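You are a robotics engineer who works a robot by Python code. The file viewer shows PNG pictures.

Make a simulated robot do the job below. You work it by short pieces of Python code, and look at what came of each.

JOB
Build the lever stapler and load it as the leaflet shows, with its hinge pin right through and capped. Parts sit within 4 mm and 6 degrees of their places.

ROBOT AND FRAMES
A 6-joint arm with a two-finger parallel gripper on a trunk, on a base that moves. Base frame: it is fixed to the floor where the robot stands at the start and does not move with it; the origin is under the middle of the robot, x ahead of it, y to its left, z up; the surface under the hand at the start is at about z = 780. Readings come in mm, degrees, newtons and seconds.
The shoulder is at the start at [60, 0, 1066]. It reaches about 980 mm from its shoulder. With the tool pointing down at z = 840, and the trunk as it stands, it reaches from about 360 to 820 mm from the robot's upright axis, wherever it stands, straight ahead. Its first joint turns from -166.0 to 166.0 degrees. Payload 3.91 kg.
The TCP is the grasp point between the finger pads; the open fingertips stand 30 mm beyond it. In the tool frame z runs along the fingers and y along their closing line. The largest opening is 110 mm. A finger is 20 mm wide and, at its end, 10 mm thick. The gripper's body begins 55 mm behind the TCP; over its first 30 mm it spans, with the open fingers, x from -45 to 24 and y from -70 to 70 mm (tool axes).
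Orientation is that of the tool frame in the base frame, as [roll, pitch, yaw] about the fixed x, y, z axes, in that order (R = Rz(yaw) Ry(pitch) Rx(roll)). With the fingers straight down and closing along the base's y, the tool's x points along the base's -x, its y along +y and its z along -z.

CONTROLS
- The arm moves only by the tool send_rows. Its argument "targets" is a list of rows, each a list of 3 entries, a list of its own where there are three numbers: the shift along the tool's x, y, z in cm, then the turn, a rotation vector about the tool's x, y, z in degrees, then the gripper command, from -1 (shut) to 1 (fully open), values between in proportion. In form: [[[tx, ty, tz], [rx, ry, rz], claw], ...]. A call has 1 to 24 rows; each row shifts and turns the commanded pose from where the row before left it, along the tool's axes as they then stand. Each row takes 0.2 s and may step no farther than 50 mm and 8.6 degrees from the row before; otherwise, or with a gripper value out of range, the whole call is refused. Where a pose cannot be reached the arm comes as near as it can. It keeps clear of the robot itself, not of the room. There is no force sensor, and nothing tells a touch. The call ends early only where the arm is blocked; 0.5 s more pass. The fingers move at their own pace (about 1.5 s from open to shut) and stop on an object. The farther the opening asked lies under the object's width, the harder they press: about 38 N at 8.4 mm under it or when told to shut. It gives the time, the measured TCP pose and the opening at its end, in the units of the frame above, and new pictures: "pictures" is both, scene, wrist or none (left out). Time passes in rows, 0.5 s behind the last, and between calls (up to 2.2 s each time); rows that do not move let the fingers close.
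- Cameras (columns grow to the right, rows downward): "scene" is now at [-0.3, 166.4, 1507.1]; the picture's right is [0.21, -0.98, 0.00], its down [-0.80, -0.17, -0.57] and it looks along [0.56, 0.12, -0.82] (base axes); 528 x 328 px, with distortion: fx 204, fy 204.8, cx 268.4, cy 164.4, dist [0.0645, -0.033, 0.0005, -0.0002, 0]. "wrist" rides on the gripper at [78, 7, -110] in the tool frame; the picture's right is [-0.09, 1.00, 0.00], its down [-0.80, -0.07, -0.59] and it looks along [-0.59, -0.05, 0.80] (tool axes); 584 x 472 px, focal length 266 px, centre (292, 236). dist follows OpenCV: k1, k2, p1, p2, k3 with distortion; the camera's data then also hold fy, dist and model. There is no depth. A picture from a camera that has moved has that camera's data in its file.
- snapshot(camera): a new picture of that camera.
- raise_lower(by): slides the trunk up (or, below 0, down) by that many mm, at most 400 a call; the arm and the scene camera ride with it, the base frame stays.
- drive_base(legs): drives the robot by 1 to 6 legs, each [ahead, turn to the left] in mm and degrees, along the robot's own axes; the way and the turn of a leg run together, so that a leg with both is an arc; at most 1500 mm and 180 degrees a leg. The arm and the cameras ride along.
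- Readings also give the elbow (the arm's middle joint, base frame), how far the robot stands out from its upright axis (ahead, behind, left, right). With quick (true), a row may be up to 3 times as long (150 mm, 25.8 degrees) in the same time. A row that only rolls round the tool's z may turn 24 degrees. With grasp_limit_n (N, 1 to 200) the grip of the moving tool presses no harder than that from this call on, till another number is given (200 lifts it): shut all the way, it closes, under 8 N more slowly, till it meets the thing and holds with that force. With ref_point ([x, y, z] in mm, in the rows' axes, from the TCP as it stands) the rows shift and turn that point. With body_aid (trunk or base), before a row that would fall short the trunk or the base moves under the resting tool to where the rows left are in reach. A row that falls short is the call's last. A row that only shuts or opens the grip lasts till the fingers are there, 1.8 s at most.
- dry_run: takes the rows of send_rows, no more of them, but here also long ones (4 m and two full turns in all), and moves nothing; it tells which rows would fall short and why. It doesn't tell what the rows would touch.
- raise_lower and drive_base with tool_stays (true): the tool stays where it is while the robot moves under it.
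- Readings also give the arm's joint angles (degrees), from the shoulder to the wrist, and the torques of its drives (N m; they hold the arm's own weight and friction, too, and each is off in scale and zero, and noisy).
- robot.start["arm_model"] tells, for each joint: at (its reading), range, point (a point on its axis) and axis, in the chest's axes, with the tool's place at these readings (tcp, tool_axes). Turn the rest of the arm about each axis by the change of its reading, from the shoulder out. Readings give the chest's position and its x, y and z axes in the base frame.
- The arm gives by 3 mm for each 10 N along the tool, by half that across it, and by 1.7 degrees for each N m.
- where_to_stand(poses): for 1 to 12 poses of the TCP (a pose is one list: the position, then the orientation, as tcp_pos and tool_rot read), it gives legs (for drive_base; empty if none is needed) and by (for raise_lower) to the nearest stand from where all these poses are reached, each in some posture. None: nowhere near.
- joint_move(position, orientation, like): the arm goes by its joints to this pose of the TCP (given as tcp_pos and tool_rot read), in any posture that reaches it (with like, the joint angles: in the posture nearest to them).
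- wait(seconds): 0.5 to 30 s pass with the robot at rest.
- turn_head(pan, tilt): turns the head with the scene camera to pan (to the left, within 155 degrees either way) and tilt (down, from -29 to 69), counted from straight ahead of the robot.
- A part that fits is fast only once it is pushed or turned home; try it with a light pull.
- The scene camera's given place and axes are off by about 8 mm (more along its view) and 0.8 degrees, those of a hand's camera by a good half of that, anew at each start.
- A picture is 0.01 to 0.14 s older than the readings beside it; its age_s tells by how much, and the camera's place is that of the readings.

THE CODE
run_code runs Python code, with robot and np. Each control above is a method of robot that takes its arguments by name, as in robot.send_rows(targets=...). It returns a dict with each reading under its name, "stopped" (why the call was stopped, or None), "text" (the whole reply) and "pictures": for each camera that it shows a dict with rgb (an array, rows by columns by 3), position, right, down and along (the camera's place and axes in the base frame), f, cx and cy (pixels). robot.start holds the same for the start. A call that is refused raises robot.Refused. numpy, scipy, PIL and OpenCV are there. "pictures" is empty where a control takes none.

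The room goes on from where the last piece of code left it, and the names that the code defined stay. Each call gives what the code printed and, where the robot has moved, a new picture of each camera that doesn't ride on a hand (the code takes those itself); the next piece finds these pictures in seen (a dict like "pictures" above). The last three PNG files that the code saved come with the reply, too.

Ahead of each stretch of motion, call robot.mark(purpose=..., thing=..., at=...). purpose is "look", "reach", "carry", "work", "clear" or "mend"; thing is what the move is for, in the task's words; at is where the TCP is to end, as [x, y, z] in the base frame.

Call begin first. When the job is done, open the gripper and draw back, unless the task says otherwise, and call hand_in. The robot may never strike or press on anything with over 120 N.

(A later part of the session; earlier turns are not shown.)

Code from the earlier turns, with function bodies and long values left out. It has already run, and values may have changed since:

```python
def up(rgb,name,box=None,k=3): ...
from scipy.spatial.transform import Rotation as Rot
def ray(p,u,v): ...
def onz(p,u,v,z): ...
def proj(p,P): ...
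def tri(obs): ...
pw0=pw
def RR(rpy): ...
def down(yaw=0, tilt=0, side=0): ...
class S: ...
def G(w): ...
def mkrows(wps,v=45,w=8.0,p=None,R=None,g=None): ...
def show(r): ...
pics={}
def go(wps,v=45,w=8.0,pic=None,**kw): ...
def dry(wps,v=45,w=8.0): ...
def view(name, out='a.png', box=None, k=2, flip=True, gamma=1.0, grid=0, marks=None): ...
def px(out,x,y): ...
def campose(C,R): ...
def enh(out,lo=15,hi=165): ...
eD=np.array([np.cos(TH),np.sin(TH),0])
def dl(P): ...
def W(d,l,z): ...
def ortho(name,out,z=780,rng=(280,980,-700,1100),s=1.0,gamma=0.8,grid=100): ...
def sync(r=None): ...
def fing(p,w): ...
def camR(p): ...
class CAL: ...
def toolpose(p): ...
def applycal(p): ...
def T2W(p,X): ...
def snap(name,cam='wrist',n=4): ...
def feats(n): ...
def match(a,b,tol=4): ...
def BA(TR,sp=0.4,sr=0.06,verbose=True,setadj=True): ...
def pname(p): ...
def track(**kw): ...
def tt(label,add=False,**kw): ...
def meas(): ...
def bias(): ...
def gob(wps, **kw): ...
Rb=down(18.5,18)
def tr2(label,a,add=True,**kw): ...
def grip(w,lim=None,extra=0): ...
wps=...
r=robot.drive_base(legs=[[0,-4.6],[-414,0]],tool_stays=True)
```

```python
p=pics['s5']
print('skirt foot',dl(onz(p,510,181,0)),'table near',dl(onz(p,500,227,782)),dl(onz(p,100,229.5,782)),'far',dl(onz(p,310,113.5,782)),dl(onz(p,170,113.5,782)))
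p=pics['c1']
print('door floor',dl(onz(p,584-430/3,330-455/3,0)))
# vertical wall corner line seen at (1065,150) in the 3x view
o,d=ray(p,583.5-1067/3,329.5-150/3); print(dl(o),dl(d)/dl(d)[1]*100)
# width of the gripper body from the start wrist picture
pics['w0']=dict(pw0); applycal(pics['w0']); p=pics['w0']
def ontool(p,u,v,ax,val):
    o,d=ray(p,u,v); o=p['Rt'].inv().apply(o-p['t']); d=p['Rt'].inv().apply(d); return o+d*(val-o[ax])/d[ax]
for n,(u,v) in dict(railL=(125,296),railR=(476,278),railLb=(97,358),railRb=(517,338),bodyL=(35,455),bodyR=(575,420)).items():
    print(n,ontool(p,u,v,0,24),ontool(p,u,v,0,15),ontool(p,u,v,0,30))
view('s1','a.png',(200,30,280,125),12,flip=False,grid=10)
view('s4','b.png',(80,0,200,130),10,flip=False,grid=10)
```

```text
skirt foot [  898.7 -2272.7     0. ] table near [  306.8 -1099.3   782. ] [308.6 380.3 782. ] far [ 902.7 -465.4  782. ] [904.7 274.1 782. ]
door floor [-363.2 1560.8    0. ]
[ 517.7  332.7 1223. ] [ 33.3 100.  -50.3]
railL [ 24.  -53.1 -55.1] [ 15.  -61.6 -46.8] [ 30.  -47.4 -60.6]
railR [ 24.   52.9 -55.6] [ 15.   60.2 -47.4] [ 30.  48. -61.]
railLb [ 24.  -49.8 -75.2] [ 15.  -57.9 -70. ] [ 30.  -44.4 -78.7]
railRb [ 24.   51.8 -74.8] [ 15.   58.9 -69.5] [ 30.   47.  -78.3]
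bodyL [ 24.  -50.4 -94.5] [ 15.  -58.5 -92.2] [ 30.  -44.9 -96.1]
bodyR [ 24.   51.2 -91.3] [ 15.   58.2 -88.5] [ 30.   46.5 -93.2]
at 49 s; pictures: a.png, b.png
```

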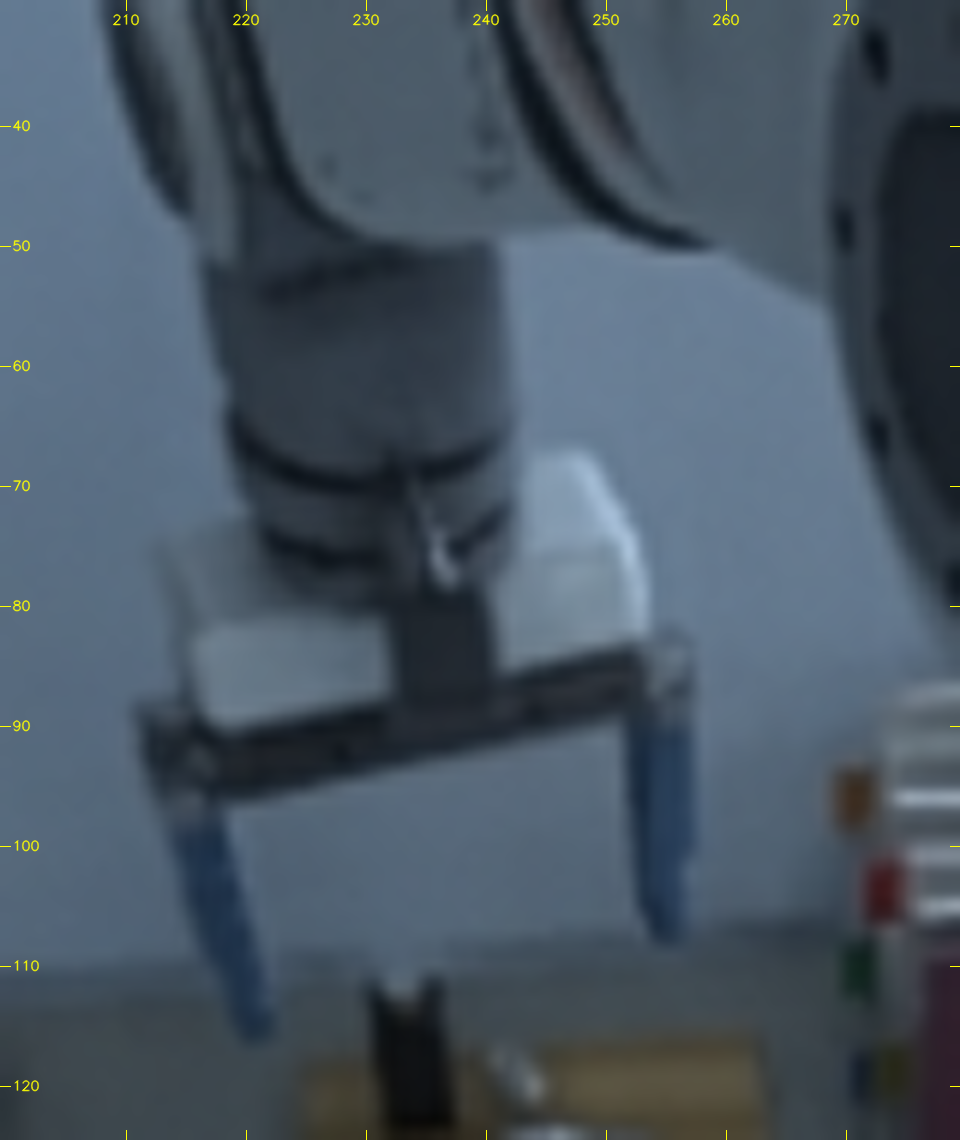

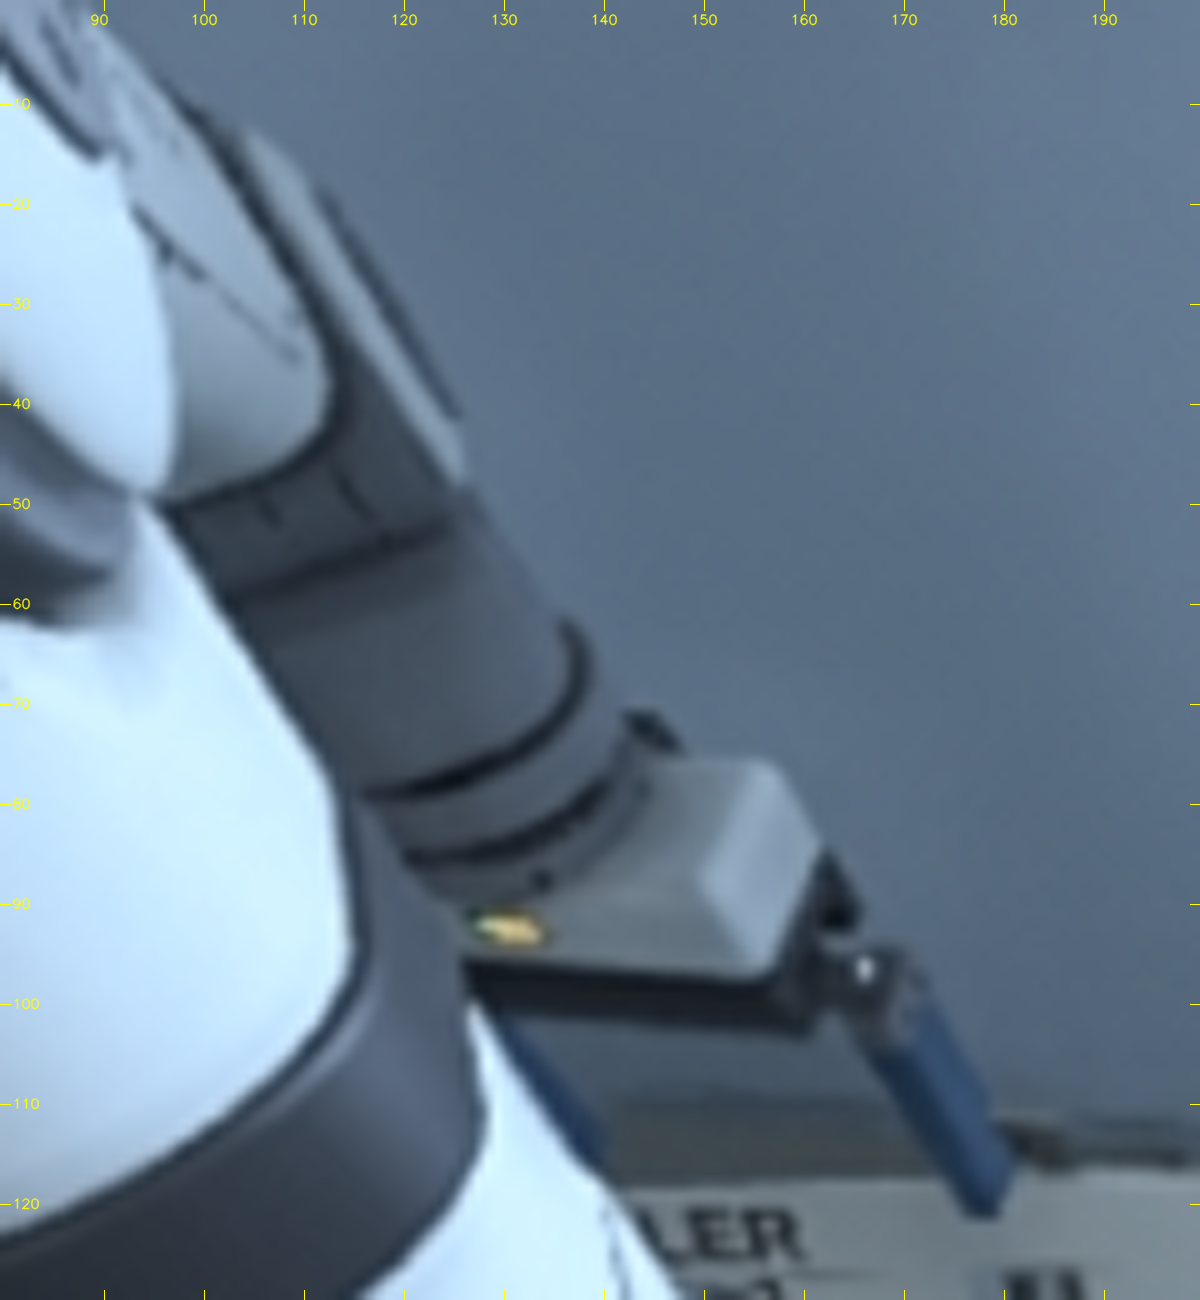

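```python
s1,s4,s5=pics['s1'],pics['s4'],pics['s5']
for n,obs in dict(cTL=[(pics['s2'],287.7,132.7),(s4,318.3,163.7),(s5,174.3,149.7)],cTR=[(pics['s2'],392,92.5),(s4,442,135),(s5,298.3,116)],rackTR=[(pics['s2'],327.6,105),(s4,365.7,133.3)],sTR=[(s1,177.3,105.5),(s4,215.3,116.7)],sTRw=[(pics['o1'],583.5-22/3,329.5-109/3),(pics['c1'],583.5-1517/3,329.5-853/3),(pics['o3'],583.5-1232/3,329.5-252/3)][:2]).items():
    X,e=tri(obs); print(n,dl(X),np.round(np.ravel(e),1))
print('rack TL',[dl(onz(pics['o1'],583.5-1345/3,329.5-320/3,z)) for z in (900,920,950)])
def quad(a,b,c,d,n=30):
    a,b,c,d=[W(*x) for x in (a,b,c,d)]; u,v=np.meshgrid(np.linspace(0,1,n),np.linspace(0,1,n)); u=u.ravel()[:,None]; v=v.ravel()[:,None]
    return (a*(1-u)+b*u)*(1-v)+(d*(1-u)+c*u)*v
OBS={'leaf1':np.r_[quad((494,365,782),(440,790,782),(596,815,1038),(650,390,1038),45),quad((672,465,782),(520,450,782),(620,460,990),(620,460,990),15)],
     'leaf2':quad((336,-12,782),(475,-410,782),(618,-360,1040),(478,38,1040),45),
     'rack':np.r_[quad((700,30,782),(900,30,782),(900,30,960),(740,30,960),20),quad((700,30,782),(700,-200,782),(740,-200,960),(740,30,960),20),quad((740,30,960),(740,-200,960),(900,-200,960),(900,30,960),20)],
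     'wall':quad((902,-800,782),(902,900,782),(902,900,1300),(902,-800,1300),110)}
from scipy.spatial import cKDTree
def armpts(P,R,w,held=None):
    ch=np.array(S.last['chest position']); ax=np.array(S.last['chest axes']); sh=ch+ax[0]*59.9
    wr=P+R.apply([0,0,-205]); v=wr-sh; L=np.linalg.norm(v); a,b=402.,371.5
    c=np.clip((a*a+L*L-b*b)/(2*a*L),-1,1); u=v/L; n=np.array([0,0,1.])-u*u[2]; n/=np.linalg.norm(n)
    el=sh+a*(c*u+np.sqrt(1-c*c)*n); f=(wr-el)/np.linalg.norm(wr-el); nf=np.cross(np.cross(u,n),f); 
    if nf@n<0: nf=-nf
    t=np.linspace(0,1,14)[:,None]
    out={'upper':(sh+(el-sh)*t,68),'fore':(el+nf*37+(wr-el-nf*37)*t,54),'wrist':(P+R.apply(np.array([0,0,-205])+t*[0,0,85]),46),
         'cam':(P+R.apply([[84,4,-115],[65,4,-130]]),24)}
    B=[[x,y,z] for x in (-45,-10,24) for y in np.linspace(-56,56,7) for z in (-55,-80,-110)]+[[x,s*(w/2+15),z] for x in (-10,10) for s in (1,-1) for z in (-60,-30,0,30)]
    out['body']=(P+R.apply(B),0)
    if held is not None: out['held']=(P+R.apply(held),0)
    return out,L
def check(wps,held=None,p=None,R=None,lim=45):
    p=S.p.copy() if p is None else np.array(p,float); R=S.R if R is None else R; w=(S.g+1)*55
    trees={k:cKDTree(v) for k,v in OBS.items()}; best={}; Ls=[]
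    for i,wp in enumerate(wps):
        P=np.array(wp[0],float) if wp[0] is not None else p; Q=wp[1] if len(wp)>1 and wp[1] is not None else R
        if len(wp)>2 and wp[2] is not None: w=wp[2]
        rv=(R.inv()*Q).as_rotvec()
        for t in np.linspace(0,1,13):
            a,L=armpts(p+(P-p)*t,R*Rot.from_rotvec(rv*t),w,held); Ls.append(L)
            for k,(pts,r) in a.items():
                for o,tr in trees.items():
                    d=tr.query(pts)[0].min()-r
                    if d<best.get((k,o),(1e9,))[0]: best[(k,o)]=(round(d),round(i+t,1))
        p,R=P,Q
    print('clear:',{k:v for k,v in best.items() if v[0]<lim},'L',round(min(Ls)),round(max(Ls)))
def box(x0,x1,y0,y1,z0,z1,n=(12,4,2)):
    return np.array([[x,y,z] for x in np.linspace(x0,x1,n[0]) for y in np.linspace(y0,y1,n[1]) for z in np.linspace(z0,z1,n[2])])
```

```text
cTL [ 473.7   48.5 1051.4] [-0.1  0.5  0.2 -0.  -0.1 -0.5]
cTR [ 616.  -345.4 1049.4] [ 0.3  0.7 -0.  -0.6 -0.2 -0.2]
rackTR [ 667.8 -148.   978.7] [-0.1  0.   0.1 -0. ]
sTR [ 635.6  391.8 1054.2] [-0.2  0.   0.2 -0. ]
sTRw [ 641.2  385.4 1039.8] [ 0.2 -0.7 -1.   0.1]
rack TL [array([732.2,   3.5, 900. ]), array([716.9,  15.7, 920. ]), array([694.,  34., 950.])]
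at 49 s; pictures: none, as the robot has not moved
```

```python
OBS['leaf1']=np.r_[quad((490,363,782),(438,788,782),(589,811,1044),(641,386,1044),45),quad((668,465,782),(520,450,782),(612,460,990),(612,460,990),15)]
OBS['leaf2']=quad((334,-10,782),(474,-405,782),(614,-350,1047),(473,45,1047),45)
OBS['rack']=np.r_[quad((690,30,782),(900,30,782),(900,52,978),(668,52,978),20),quad((690,30,782),(690,-170,782),(668,-170,978),(668,52,978),20),quad((668,52,978),(668,-170,978),(900,-170,978),(900,52,978),20)]
robot.mark(purpose='mend',thing='stapler base',at=[float(x) for x in W(821.5,533,812)])
r=robot.drive_base(legs=[[195,0]]); print(r['stopped'],r['robot x, y, heading']); sync(r); print(dl(S.p),dl(list(r['robot x, y, heading'])))
Rb=down(108.5,20)
wps=[(W(700,570,1120),Rb,50),(W(790,525,1020),Rb,92),(W(815,520,920),Rb,94)]
check(wps+[(W(821.5,533,812),Rb)]); dry(wps+[(W(821.5,533,812),Rb)])
```

```text
None [178.8, 77.2, 103.6]
[ 536.9  636.  1144.3] [194.2  14.8 103.6]
clear: {('fore', 'leaf1'): (23, np.float64(4.0)), ('fore', 'wall'): (27, np.float64(4.0)), ('wrist', 'wall'): (35, np.float64(4.0)), ('body', 'leaf1'): (44, np.float64(1.2)), ('body', 'wall'): (18, np.float64(4.0))} L 638 742
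every row is in reach
at 51 s; pictures: scene
```

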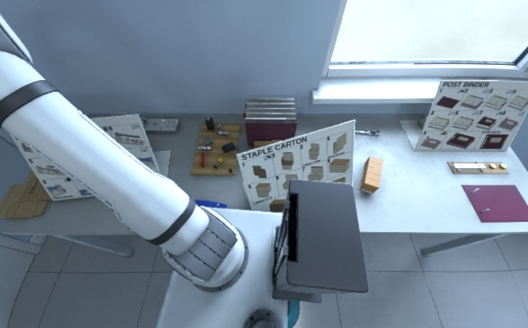

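```python
go([(W(700,570,1128),Rb,50),(W(790,525,1020),Rb,92),(W(818,528,900),Rb,94)],v=42)
snap('b5'); p=pics['b5']; print(dl(p['t']))
view('b5','a.png',(0,0,584,330),3,gamma=.7)
ortho('b5','b.png',z=798,rng=(740,930,370,700),s=5,grid=10,gamma=.7)
```

```text
t 54.6 tcp [600.2 765.9 900.2] rot [179.9, 19.8, -71.3] w 94.3 stopped None
   err [-1.3  0.4  0.2] [-0.2  0.   0.2] q [52.7, 68.2, 0.0, 50.9, 21.4, 52.2, -69.7] tq [0.73, -29.73, 0.46, -8.44, 0.03, -0.26, 0.01]
[817.2 530.3 899.9]
at 55 s; pictures: scene, a.png, b.png
```

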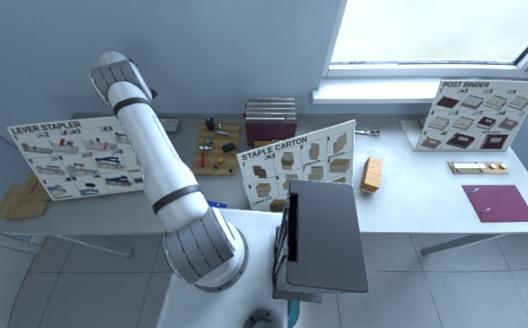

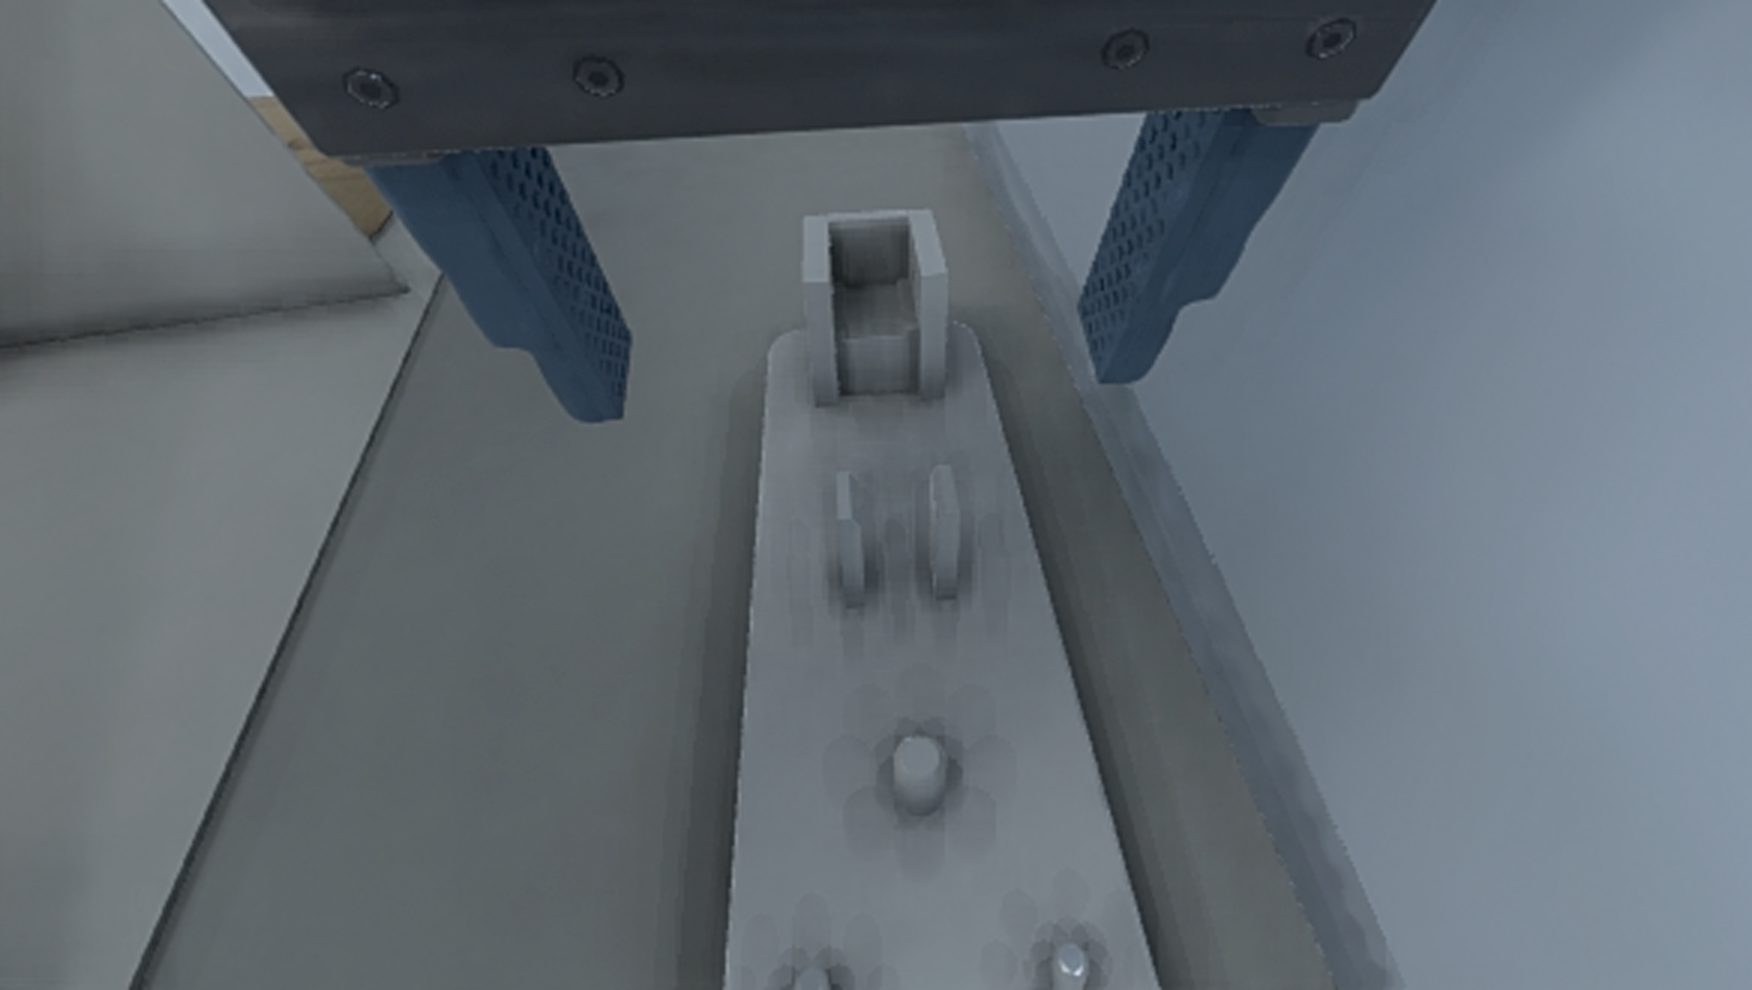

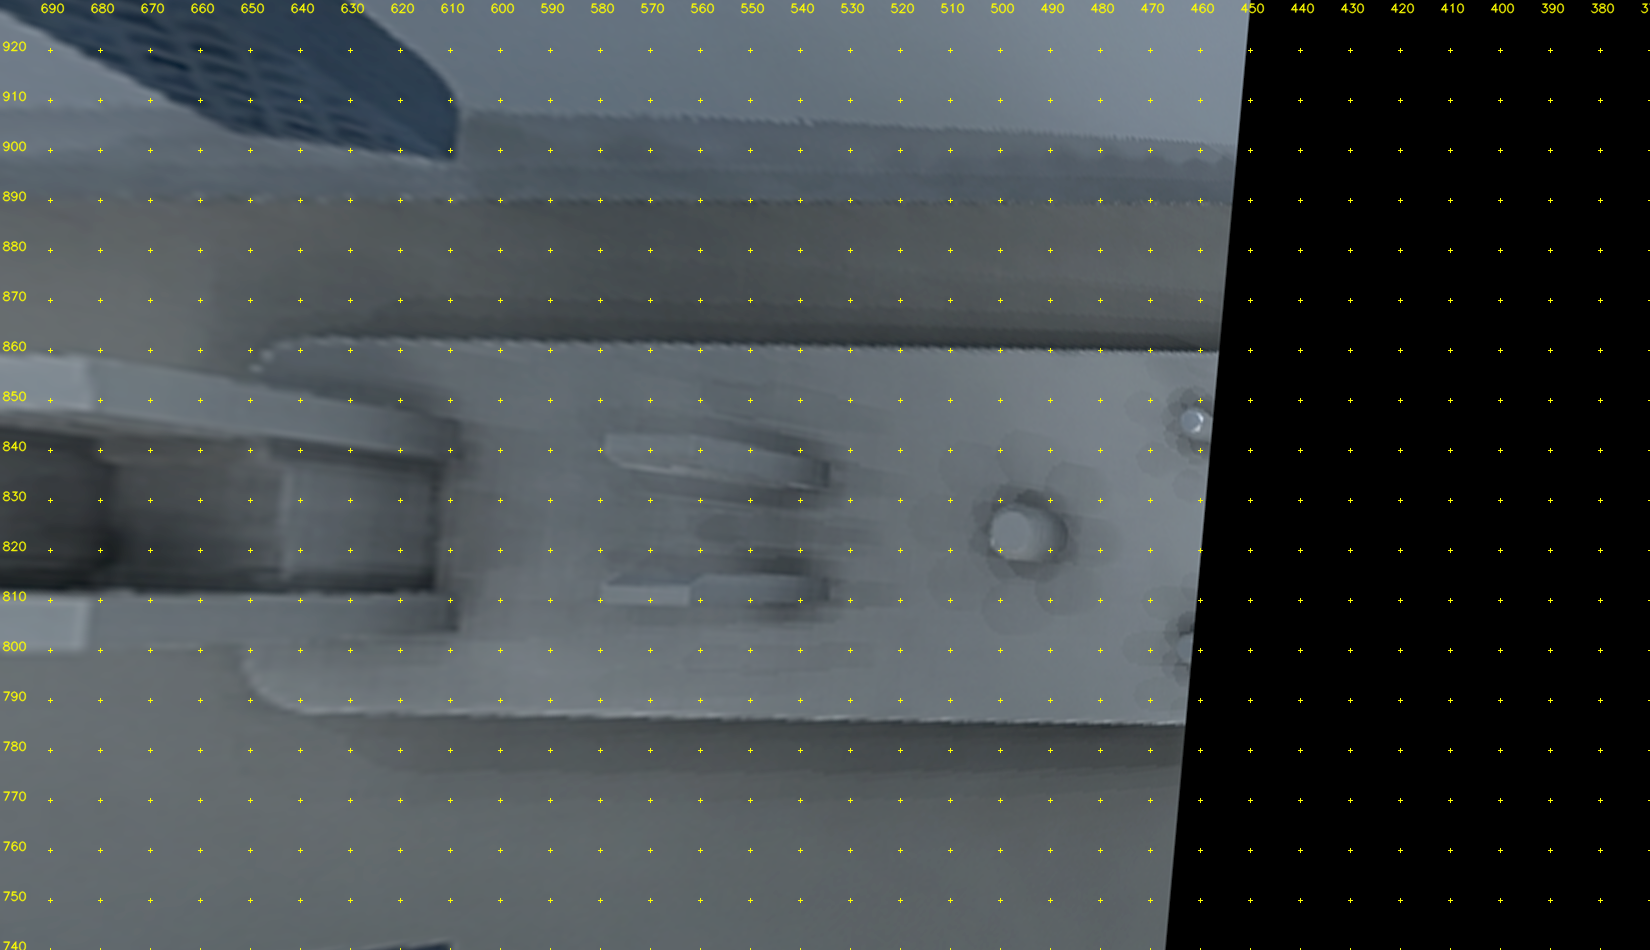

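```python
Rb=down(108.2,20); Pb=W(823.6,527,816.5)
gob([(W(823.6,527,850),Rb,90),(Pb,Rb,90,17)],v=30)
grip(0)
snap('b6')
go([(S.p+[0,0,25]-eD*5,None)],v=8)
snap('b7')
view('b6','a.png',(100,0,484,300),3,gamma=.7); view('b7','b.png',(100,0,484,300),3,gamma=.7)
```

```text
t 55.8 tcp [608.7 766.  815.6] rot [-179.8, 20.0, -71.7] w 90.3 stopped None
   err [ 0.   1.5 -1. ] [-0.1  0.   0.3] q [53.2, 77.5, 0.0, 45.2, 22.6, 48.5, -71.6] tq [0.67, -29.87, 0.46, -8.22, 0.09, -0.23, -0.05]
   at dl [824.8 527.4 814.8] miss [ 1.2  0.4 -1.7] [-0.  -0.1 -0. ]
t 56.9 tcp [608.1 765.4 814.9] rot [179.9, 19.9, -71.8] w 75.8 stopped None
   err [-0.6  0.9 -1.7] [-0.3  0.2  0.3] q [53.2, 77.4, 0.0, 45.4, 22.6, 48.6, -71.5] tq [1.67, -32.01, 0.46, -9.31, 0.25, -1.38, 0.41]
t 58.9 tcp [604.6 763.9 840.5] rot [179.9, 19.7, -72.2] w 75.8 stopped None
   err [ 0.6  1.  -1.1] [-0.5  0.2 -0.1] q [53.0, 73.5, 0.0, 49.3, 22.3, 48.4, -70.8] tq [0.81, -38.28, 0.45, -12.64, 0.67, -0.47, -0.02]
at 59 s; pictures: scene, a.png, b.png
```

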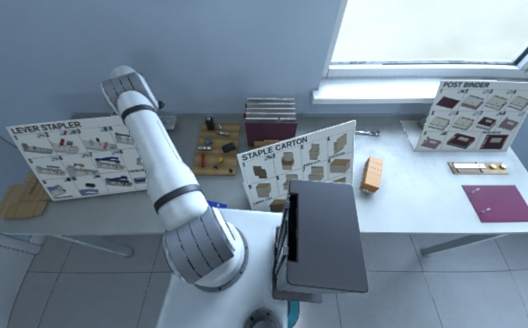

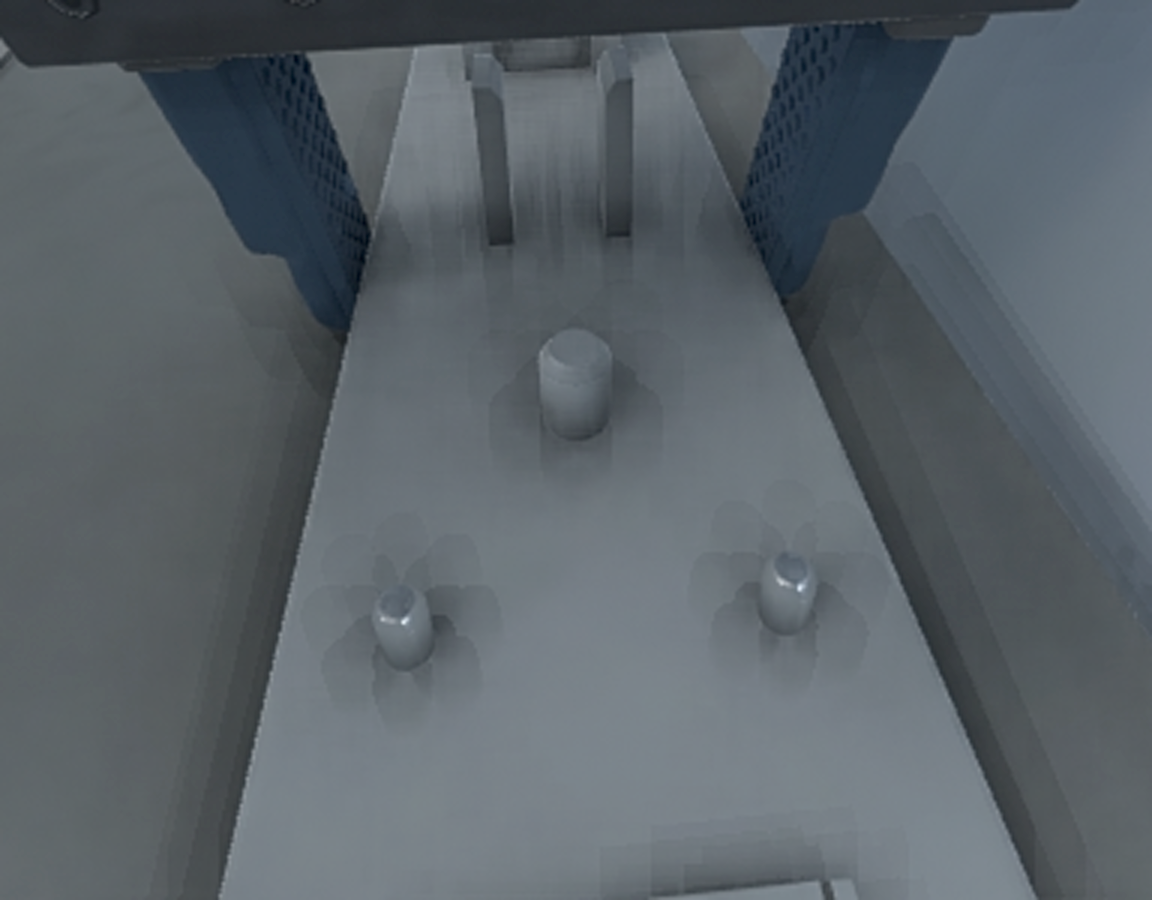

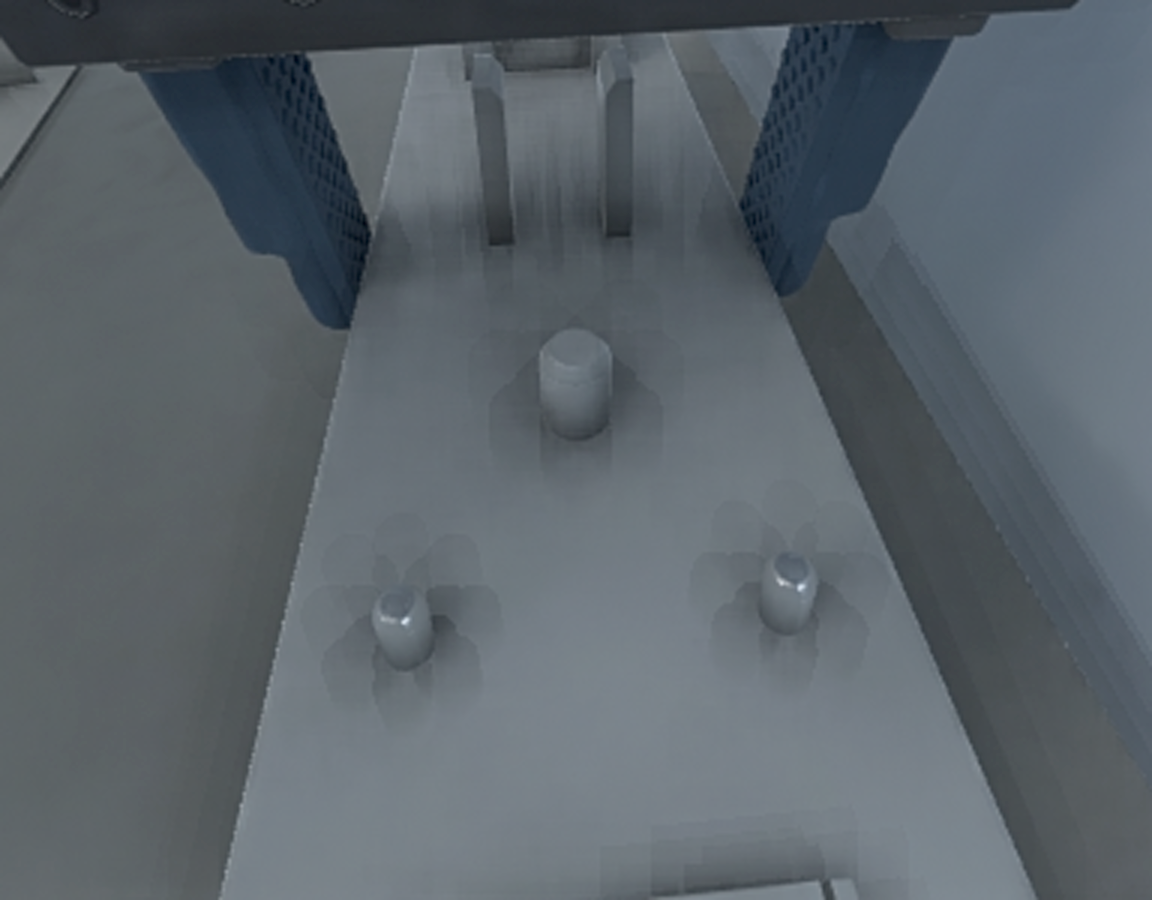

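```python
def plan(wps,v=40,w=7,ramp=2.0,sm=1.0,p=None,R=None,g=None):
    # smooth path through waypoints (pos,R,width,speed); returns list of (p,R,g) per row
    p=S.p.copy() if p is None else np.array(p,float); R=S.R if R is None else R; g=S.g if g is None else g
    Ps=[p];Qs=[R.as_quat()];Gs=[g];Ts=[0.]
    for wp in wps:
        P=np.array(wp[0],float) if wp[0] is not None else p; Q=wp[1] if len(wp)>1 and wp[1] is not None else R
        gg=G(wp[2]) if len(wp)>2 and wp[2] is not None else g; vv=wp[3] if len(wp)>3 else v
        rv=(R.inv()*Q).as_rotvec(); T=max(np.linalg.norm(P-p)/vv,np.degrees(np.linalg.norm(rv))/w,abs(gg-g)/.3,.05); n=int(T*10)+2
        for i in range(1,n+1):
            q=(R*Rot.from_rotvec(rv*i/n)).as_quat()
            if q@Qs[-1]<0: q=-q
            Ps.append(p+(P-p)*i/n);Qs.append(q);Gs.append(g+(gg-g)*i/n);Ts.append(Ts[-1]+T/n)
        p,R,g=P,Q,gg
    A=np.c_[Ps,Qs,Gs]; Ts=np.array(Ts); N=int(np.ceil(Ts[-1]+ramp-1e-6)); k=(N-ramp)/Ts[-1]; out=[]
    for i in range(1,N+1):
        s=np.clip((i-np.linspace(0,ramp,21))/k,0,Ts[-1]); a=np.array([np.interp(s,Ts,A[:,j]).mean() for j in range(8)])
        out.append((a[:3],Rot.from_quat(a[3:7]),float(np.clip(a[7],-1,1))))
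    return out
def flow(wps,v=42,w=7.5,ramp=1.5,b=True,quiet=False,**kw):
    e,Re=bias() if b else (np.zeros(3),Rot.identity()); out=[]
    for wp in wps:
        wp=list(wp)+[None]*(3-len(wp))
        if wp[0] is not None: wp[0]=np.array(wp[0],float)-e
        if wp[1] is not None: wp[1]=Re.inv()*wp[1]
        out.append(wp)
    pl=plan(out,v,w,ramp); rows=[]; p,R=S.p,S.R
    for P,Q,g in pl:
        rows.append([[float(x) for x in R.inv().apply(P-p)/10],[float(x) for x in np.degrees((R.inv()*Q).as_rotvec())],g]); p,R=P,Q
    for i in range(0,len(rows),24):
        r=robot.send_rows(targets=rows[i:i+24],**kw); S.last=r
        if r['stopped']:
            print('STOPPED',r['text']); sync(r); S.g=rows[min(i+23,len(rows)-1)][2]; return r
    S.p,S.R,S.g=pl[-1]
    t,R=meas(); P=[w_[0] for w_ in wps if w_[0] is not None]; Q=[w_[1] for w_ in wps if len(w_)>1 and w_[1] is not None]
    S.t,S.Rt=t,R
    if not quiet: print('rows',len(rows),'t',r['t'],'at',dl(t),'miss',(dl(t-P[-1]) if P else None),(np.round(dl(np.degrees((R*Q[-1].inv()).as_rotvec())),2) if Q else None),'lag',dl(t-S.p),'w',r['gripper_width'],'\n   q',r['joint angles'],'tq',r['joint torques'])
    return r
def relW(pts,P,R): return R.inv().apply(np.array([W(*x) for x in pts])-P)
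heldB=relW(np.r_[box(786,862,389,653,782,798,(4,14,2)),box(803,845,609,649,848,848,(2,2,1))],Pb,Rb)
wps=[(W(810,505,885),Rb),(W(775,410,918),down(100,20)),(W(705,300,925),down(50,20)),(W(570,285,920),down(10,20)),(W(460,335,905),down(-35,20)),(W(375,386,880),down(-71,20))]
check(wps+[(W(358,386,816),None)],heldB); dry(wps+[(W(358,386,816),None)]); print(len(plan(wps,38,8,3)))
```

```text
clear: {('fore', 'wall'): (31, np.float64(0.0)), ('wrist', 'wall'): (38, np.float64(0.0)), ('body', 'leaf1'): (35, np.float64(3.7)), ('body', 'wall'): (27, np.float64(0.0)), ('held', 'leaf1'): (29, np.float64(4.4)), ('held', 'wall'): (44, np.float64(0.0))} L 370 729
every row is in reach
29
at 59 s; pictures: scene
```

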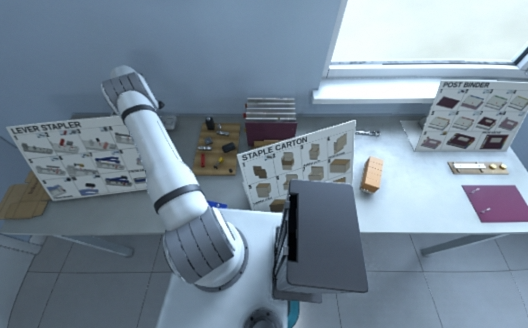

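```python
robot.mark(purpose='carry',thing='stapler base',at=[float(x) for x in W(358,386,816)])
w1=[(W(810,505,885),Rb),(W(775,405,920),down(100,20)),(W(705,290,928),down(50,20)),(W(560,268,925),down(8,20))]
w2=[(W(455,320,918),down(-35,20)),(W(368,386,885),down(-71,20))]
check(w1+w2,heldB)
r=flow(w1,38,7.5,3)
snap('c2')
if r['gripper_width']>70:
    r=flow(w2,38,7.5,3); snap('c3')
    view('c3','b.png',(0,0,584,330),3,gamma=.7)
view('c2','a.png',(0,0,584,330),3,gamma=.7)
```

```text
clear: {('fore', 'wall'): (31, np.float64(0.0)), ('wrist', 'wall'): (38, np.float64(0.0)), ('body', 'wall'): (27, np.float64(0.0)), ('held', 'wall'): (44, np.float64(0.0))} L 354 729
rows 20 t 64.3 at [559.1 266.2 928.9] miss [-0.9 -1.8  3.9] [ 0.3 -0.5  0.2] lag [0.3 0.5 2.8] w 75.8 
   q [49.4, 26.8, 0.0, 137.3, -85.2, 14.4, 129.2] tq [0.84, -19.55, 0.47, -6.51, -0.35, 0.66, -0.06]
rows 14 t 67.7 at [368.  386.6 882.1] miss [-0.   0.6 -2.9] [ 0.1 -0.  -0.1] lag [ 0.2  1.1 -0.2] w 75.8 
   q [18.5, 37.8, 0.0, 125.9, -13.7, 35.3, 168.6] tq [1.12, -22.01, 0.28, -4.34, -0.42, 1.17, 0.02]
at 68 s; pictures: scene, b.png, a.png
```

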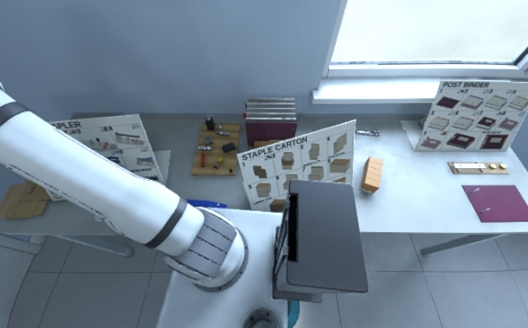

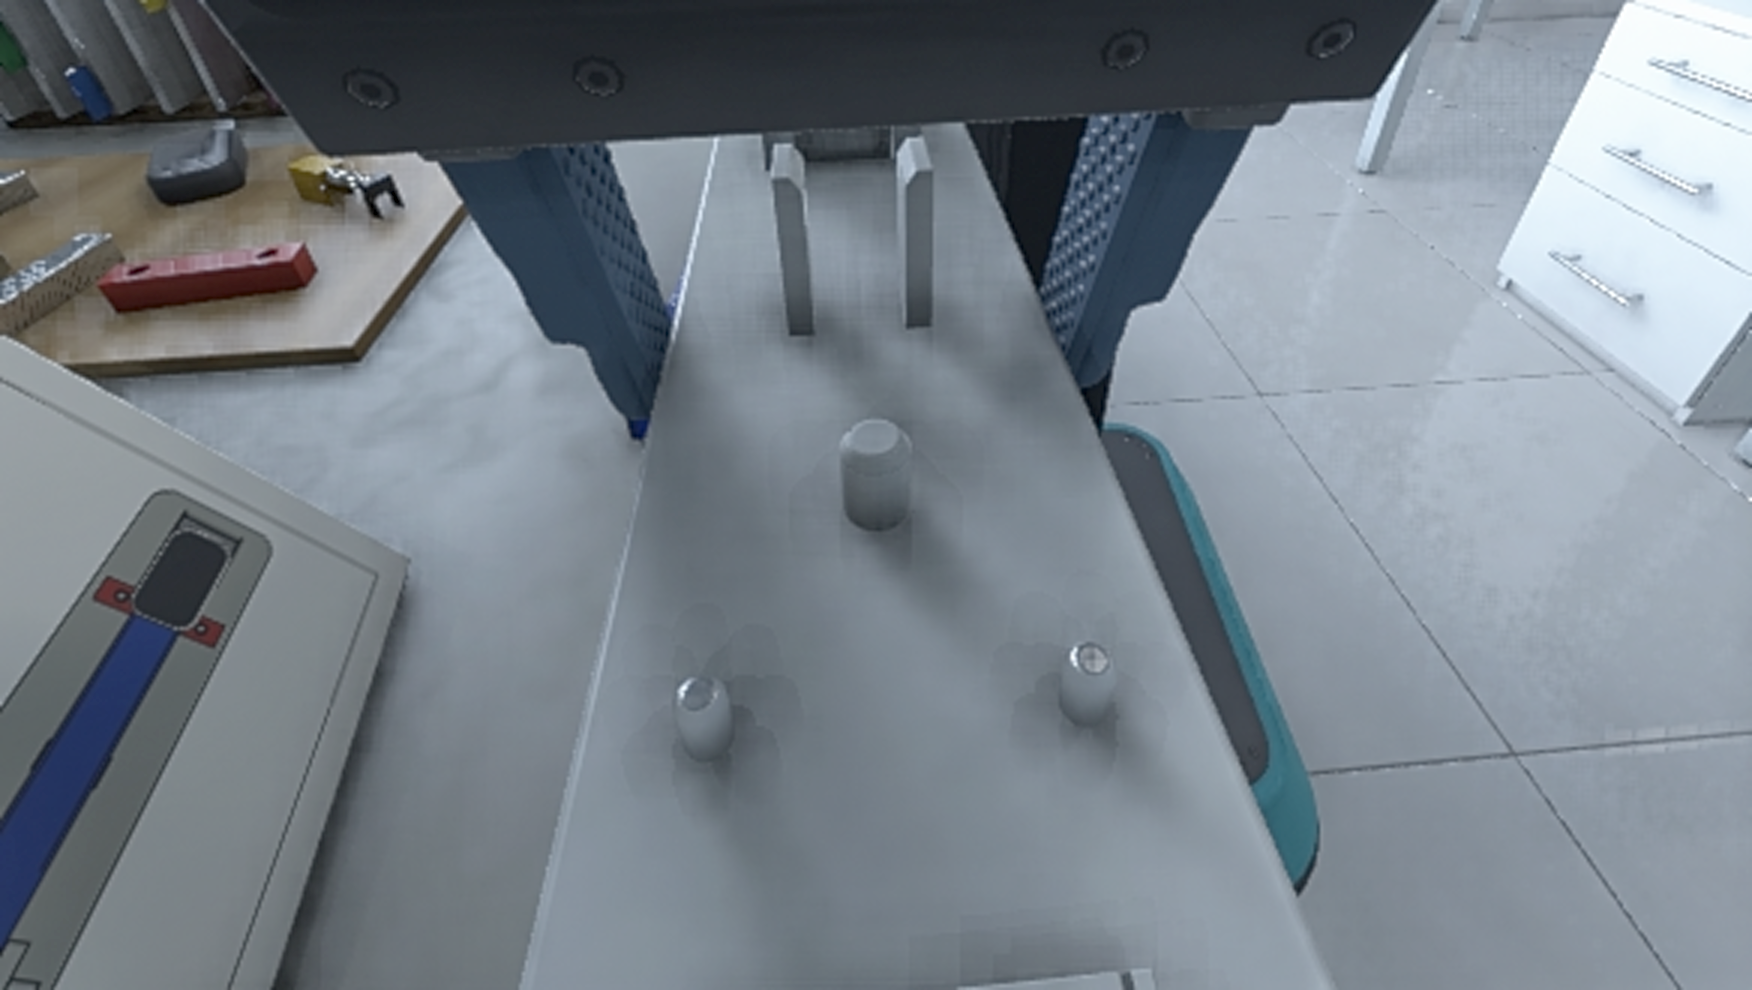

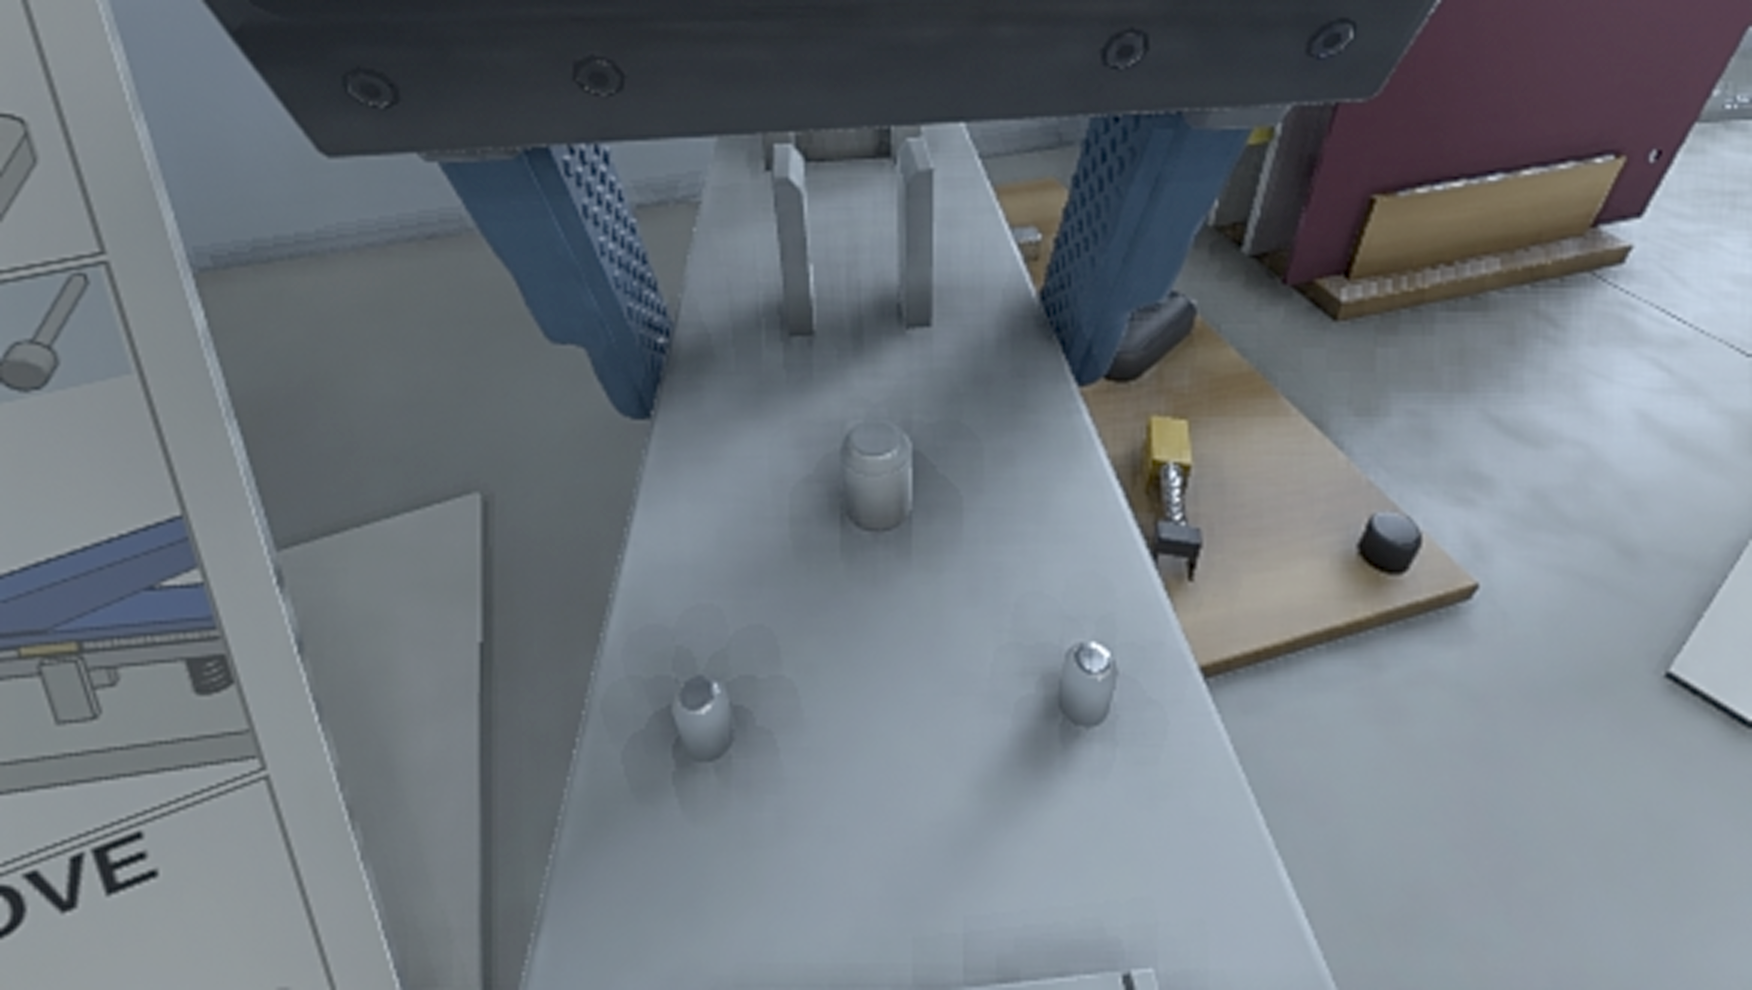

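```python
p=pics['c1']
for xy in [(617,316),(510,660),(412,985)]: print('edge',dl(onz(p,583.5-xy[0]/3,329.5-xy[1]/3,782)))
for z in (782,810): print('lever corner c3',dl(onz(*px('b.png',632,436),z)),dl(onz(*px('b.png',628,422),z)))
view('s1','a.png',(200,175,285,215),20,flip=False,grid=5,gamma=.7)
view('o2','b.png',(60,0,160,30),14,gamma=.7)
ortho('s1','c.png',z=782,rng=(280,580,50,400),s=4,grid=20,gamma=.7)
```

```text
edge [311.7 932.7 782. ]
edge [310.7 602.5 782. ]
edge [311.6 455.7 782. ]
lever corner c3 [438.3 317.3 782. ] [440.7 310.8 782. ]
lever corner c3 [427.7 347.1 810. ] [429.7 341.6 810. ]
at 68 s; pictures: a.png, b.png, c.png
```

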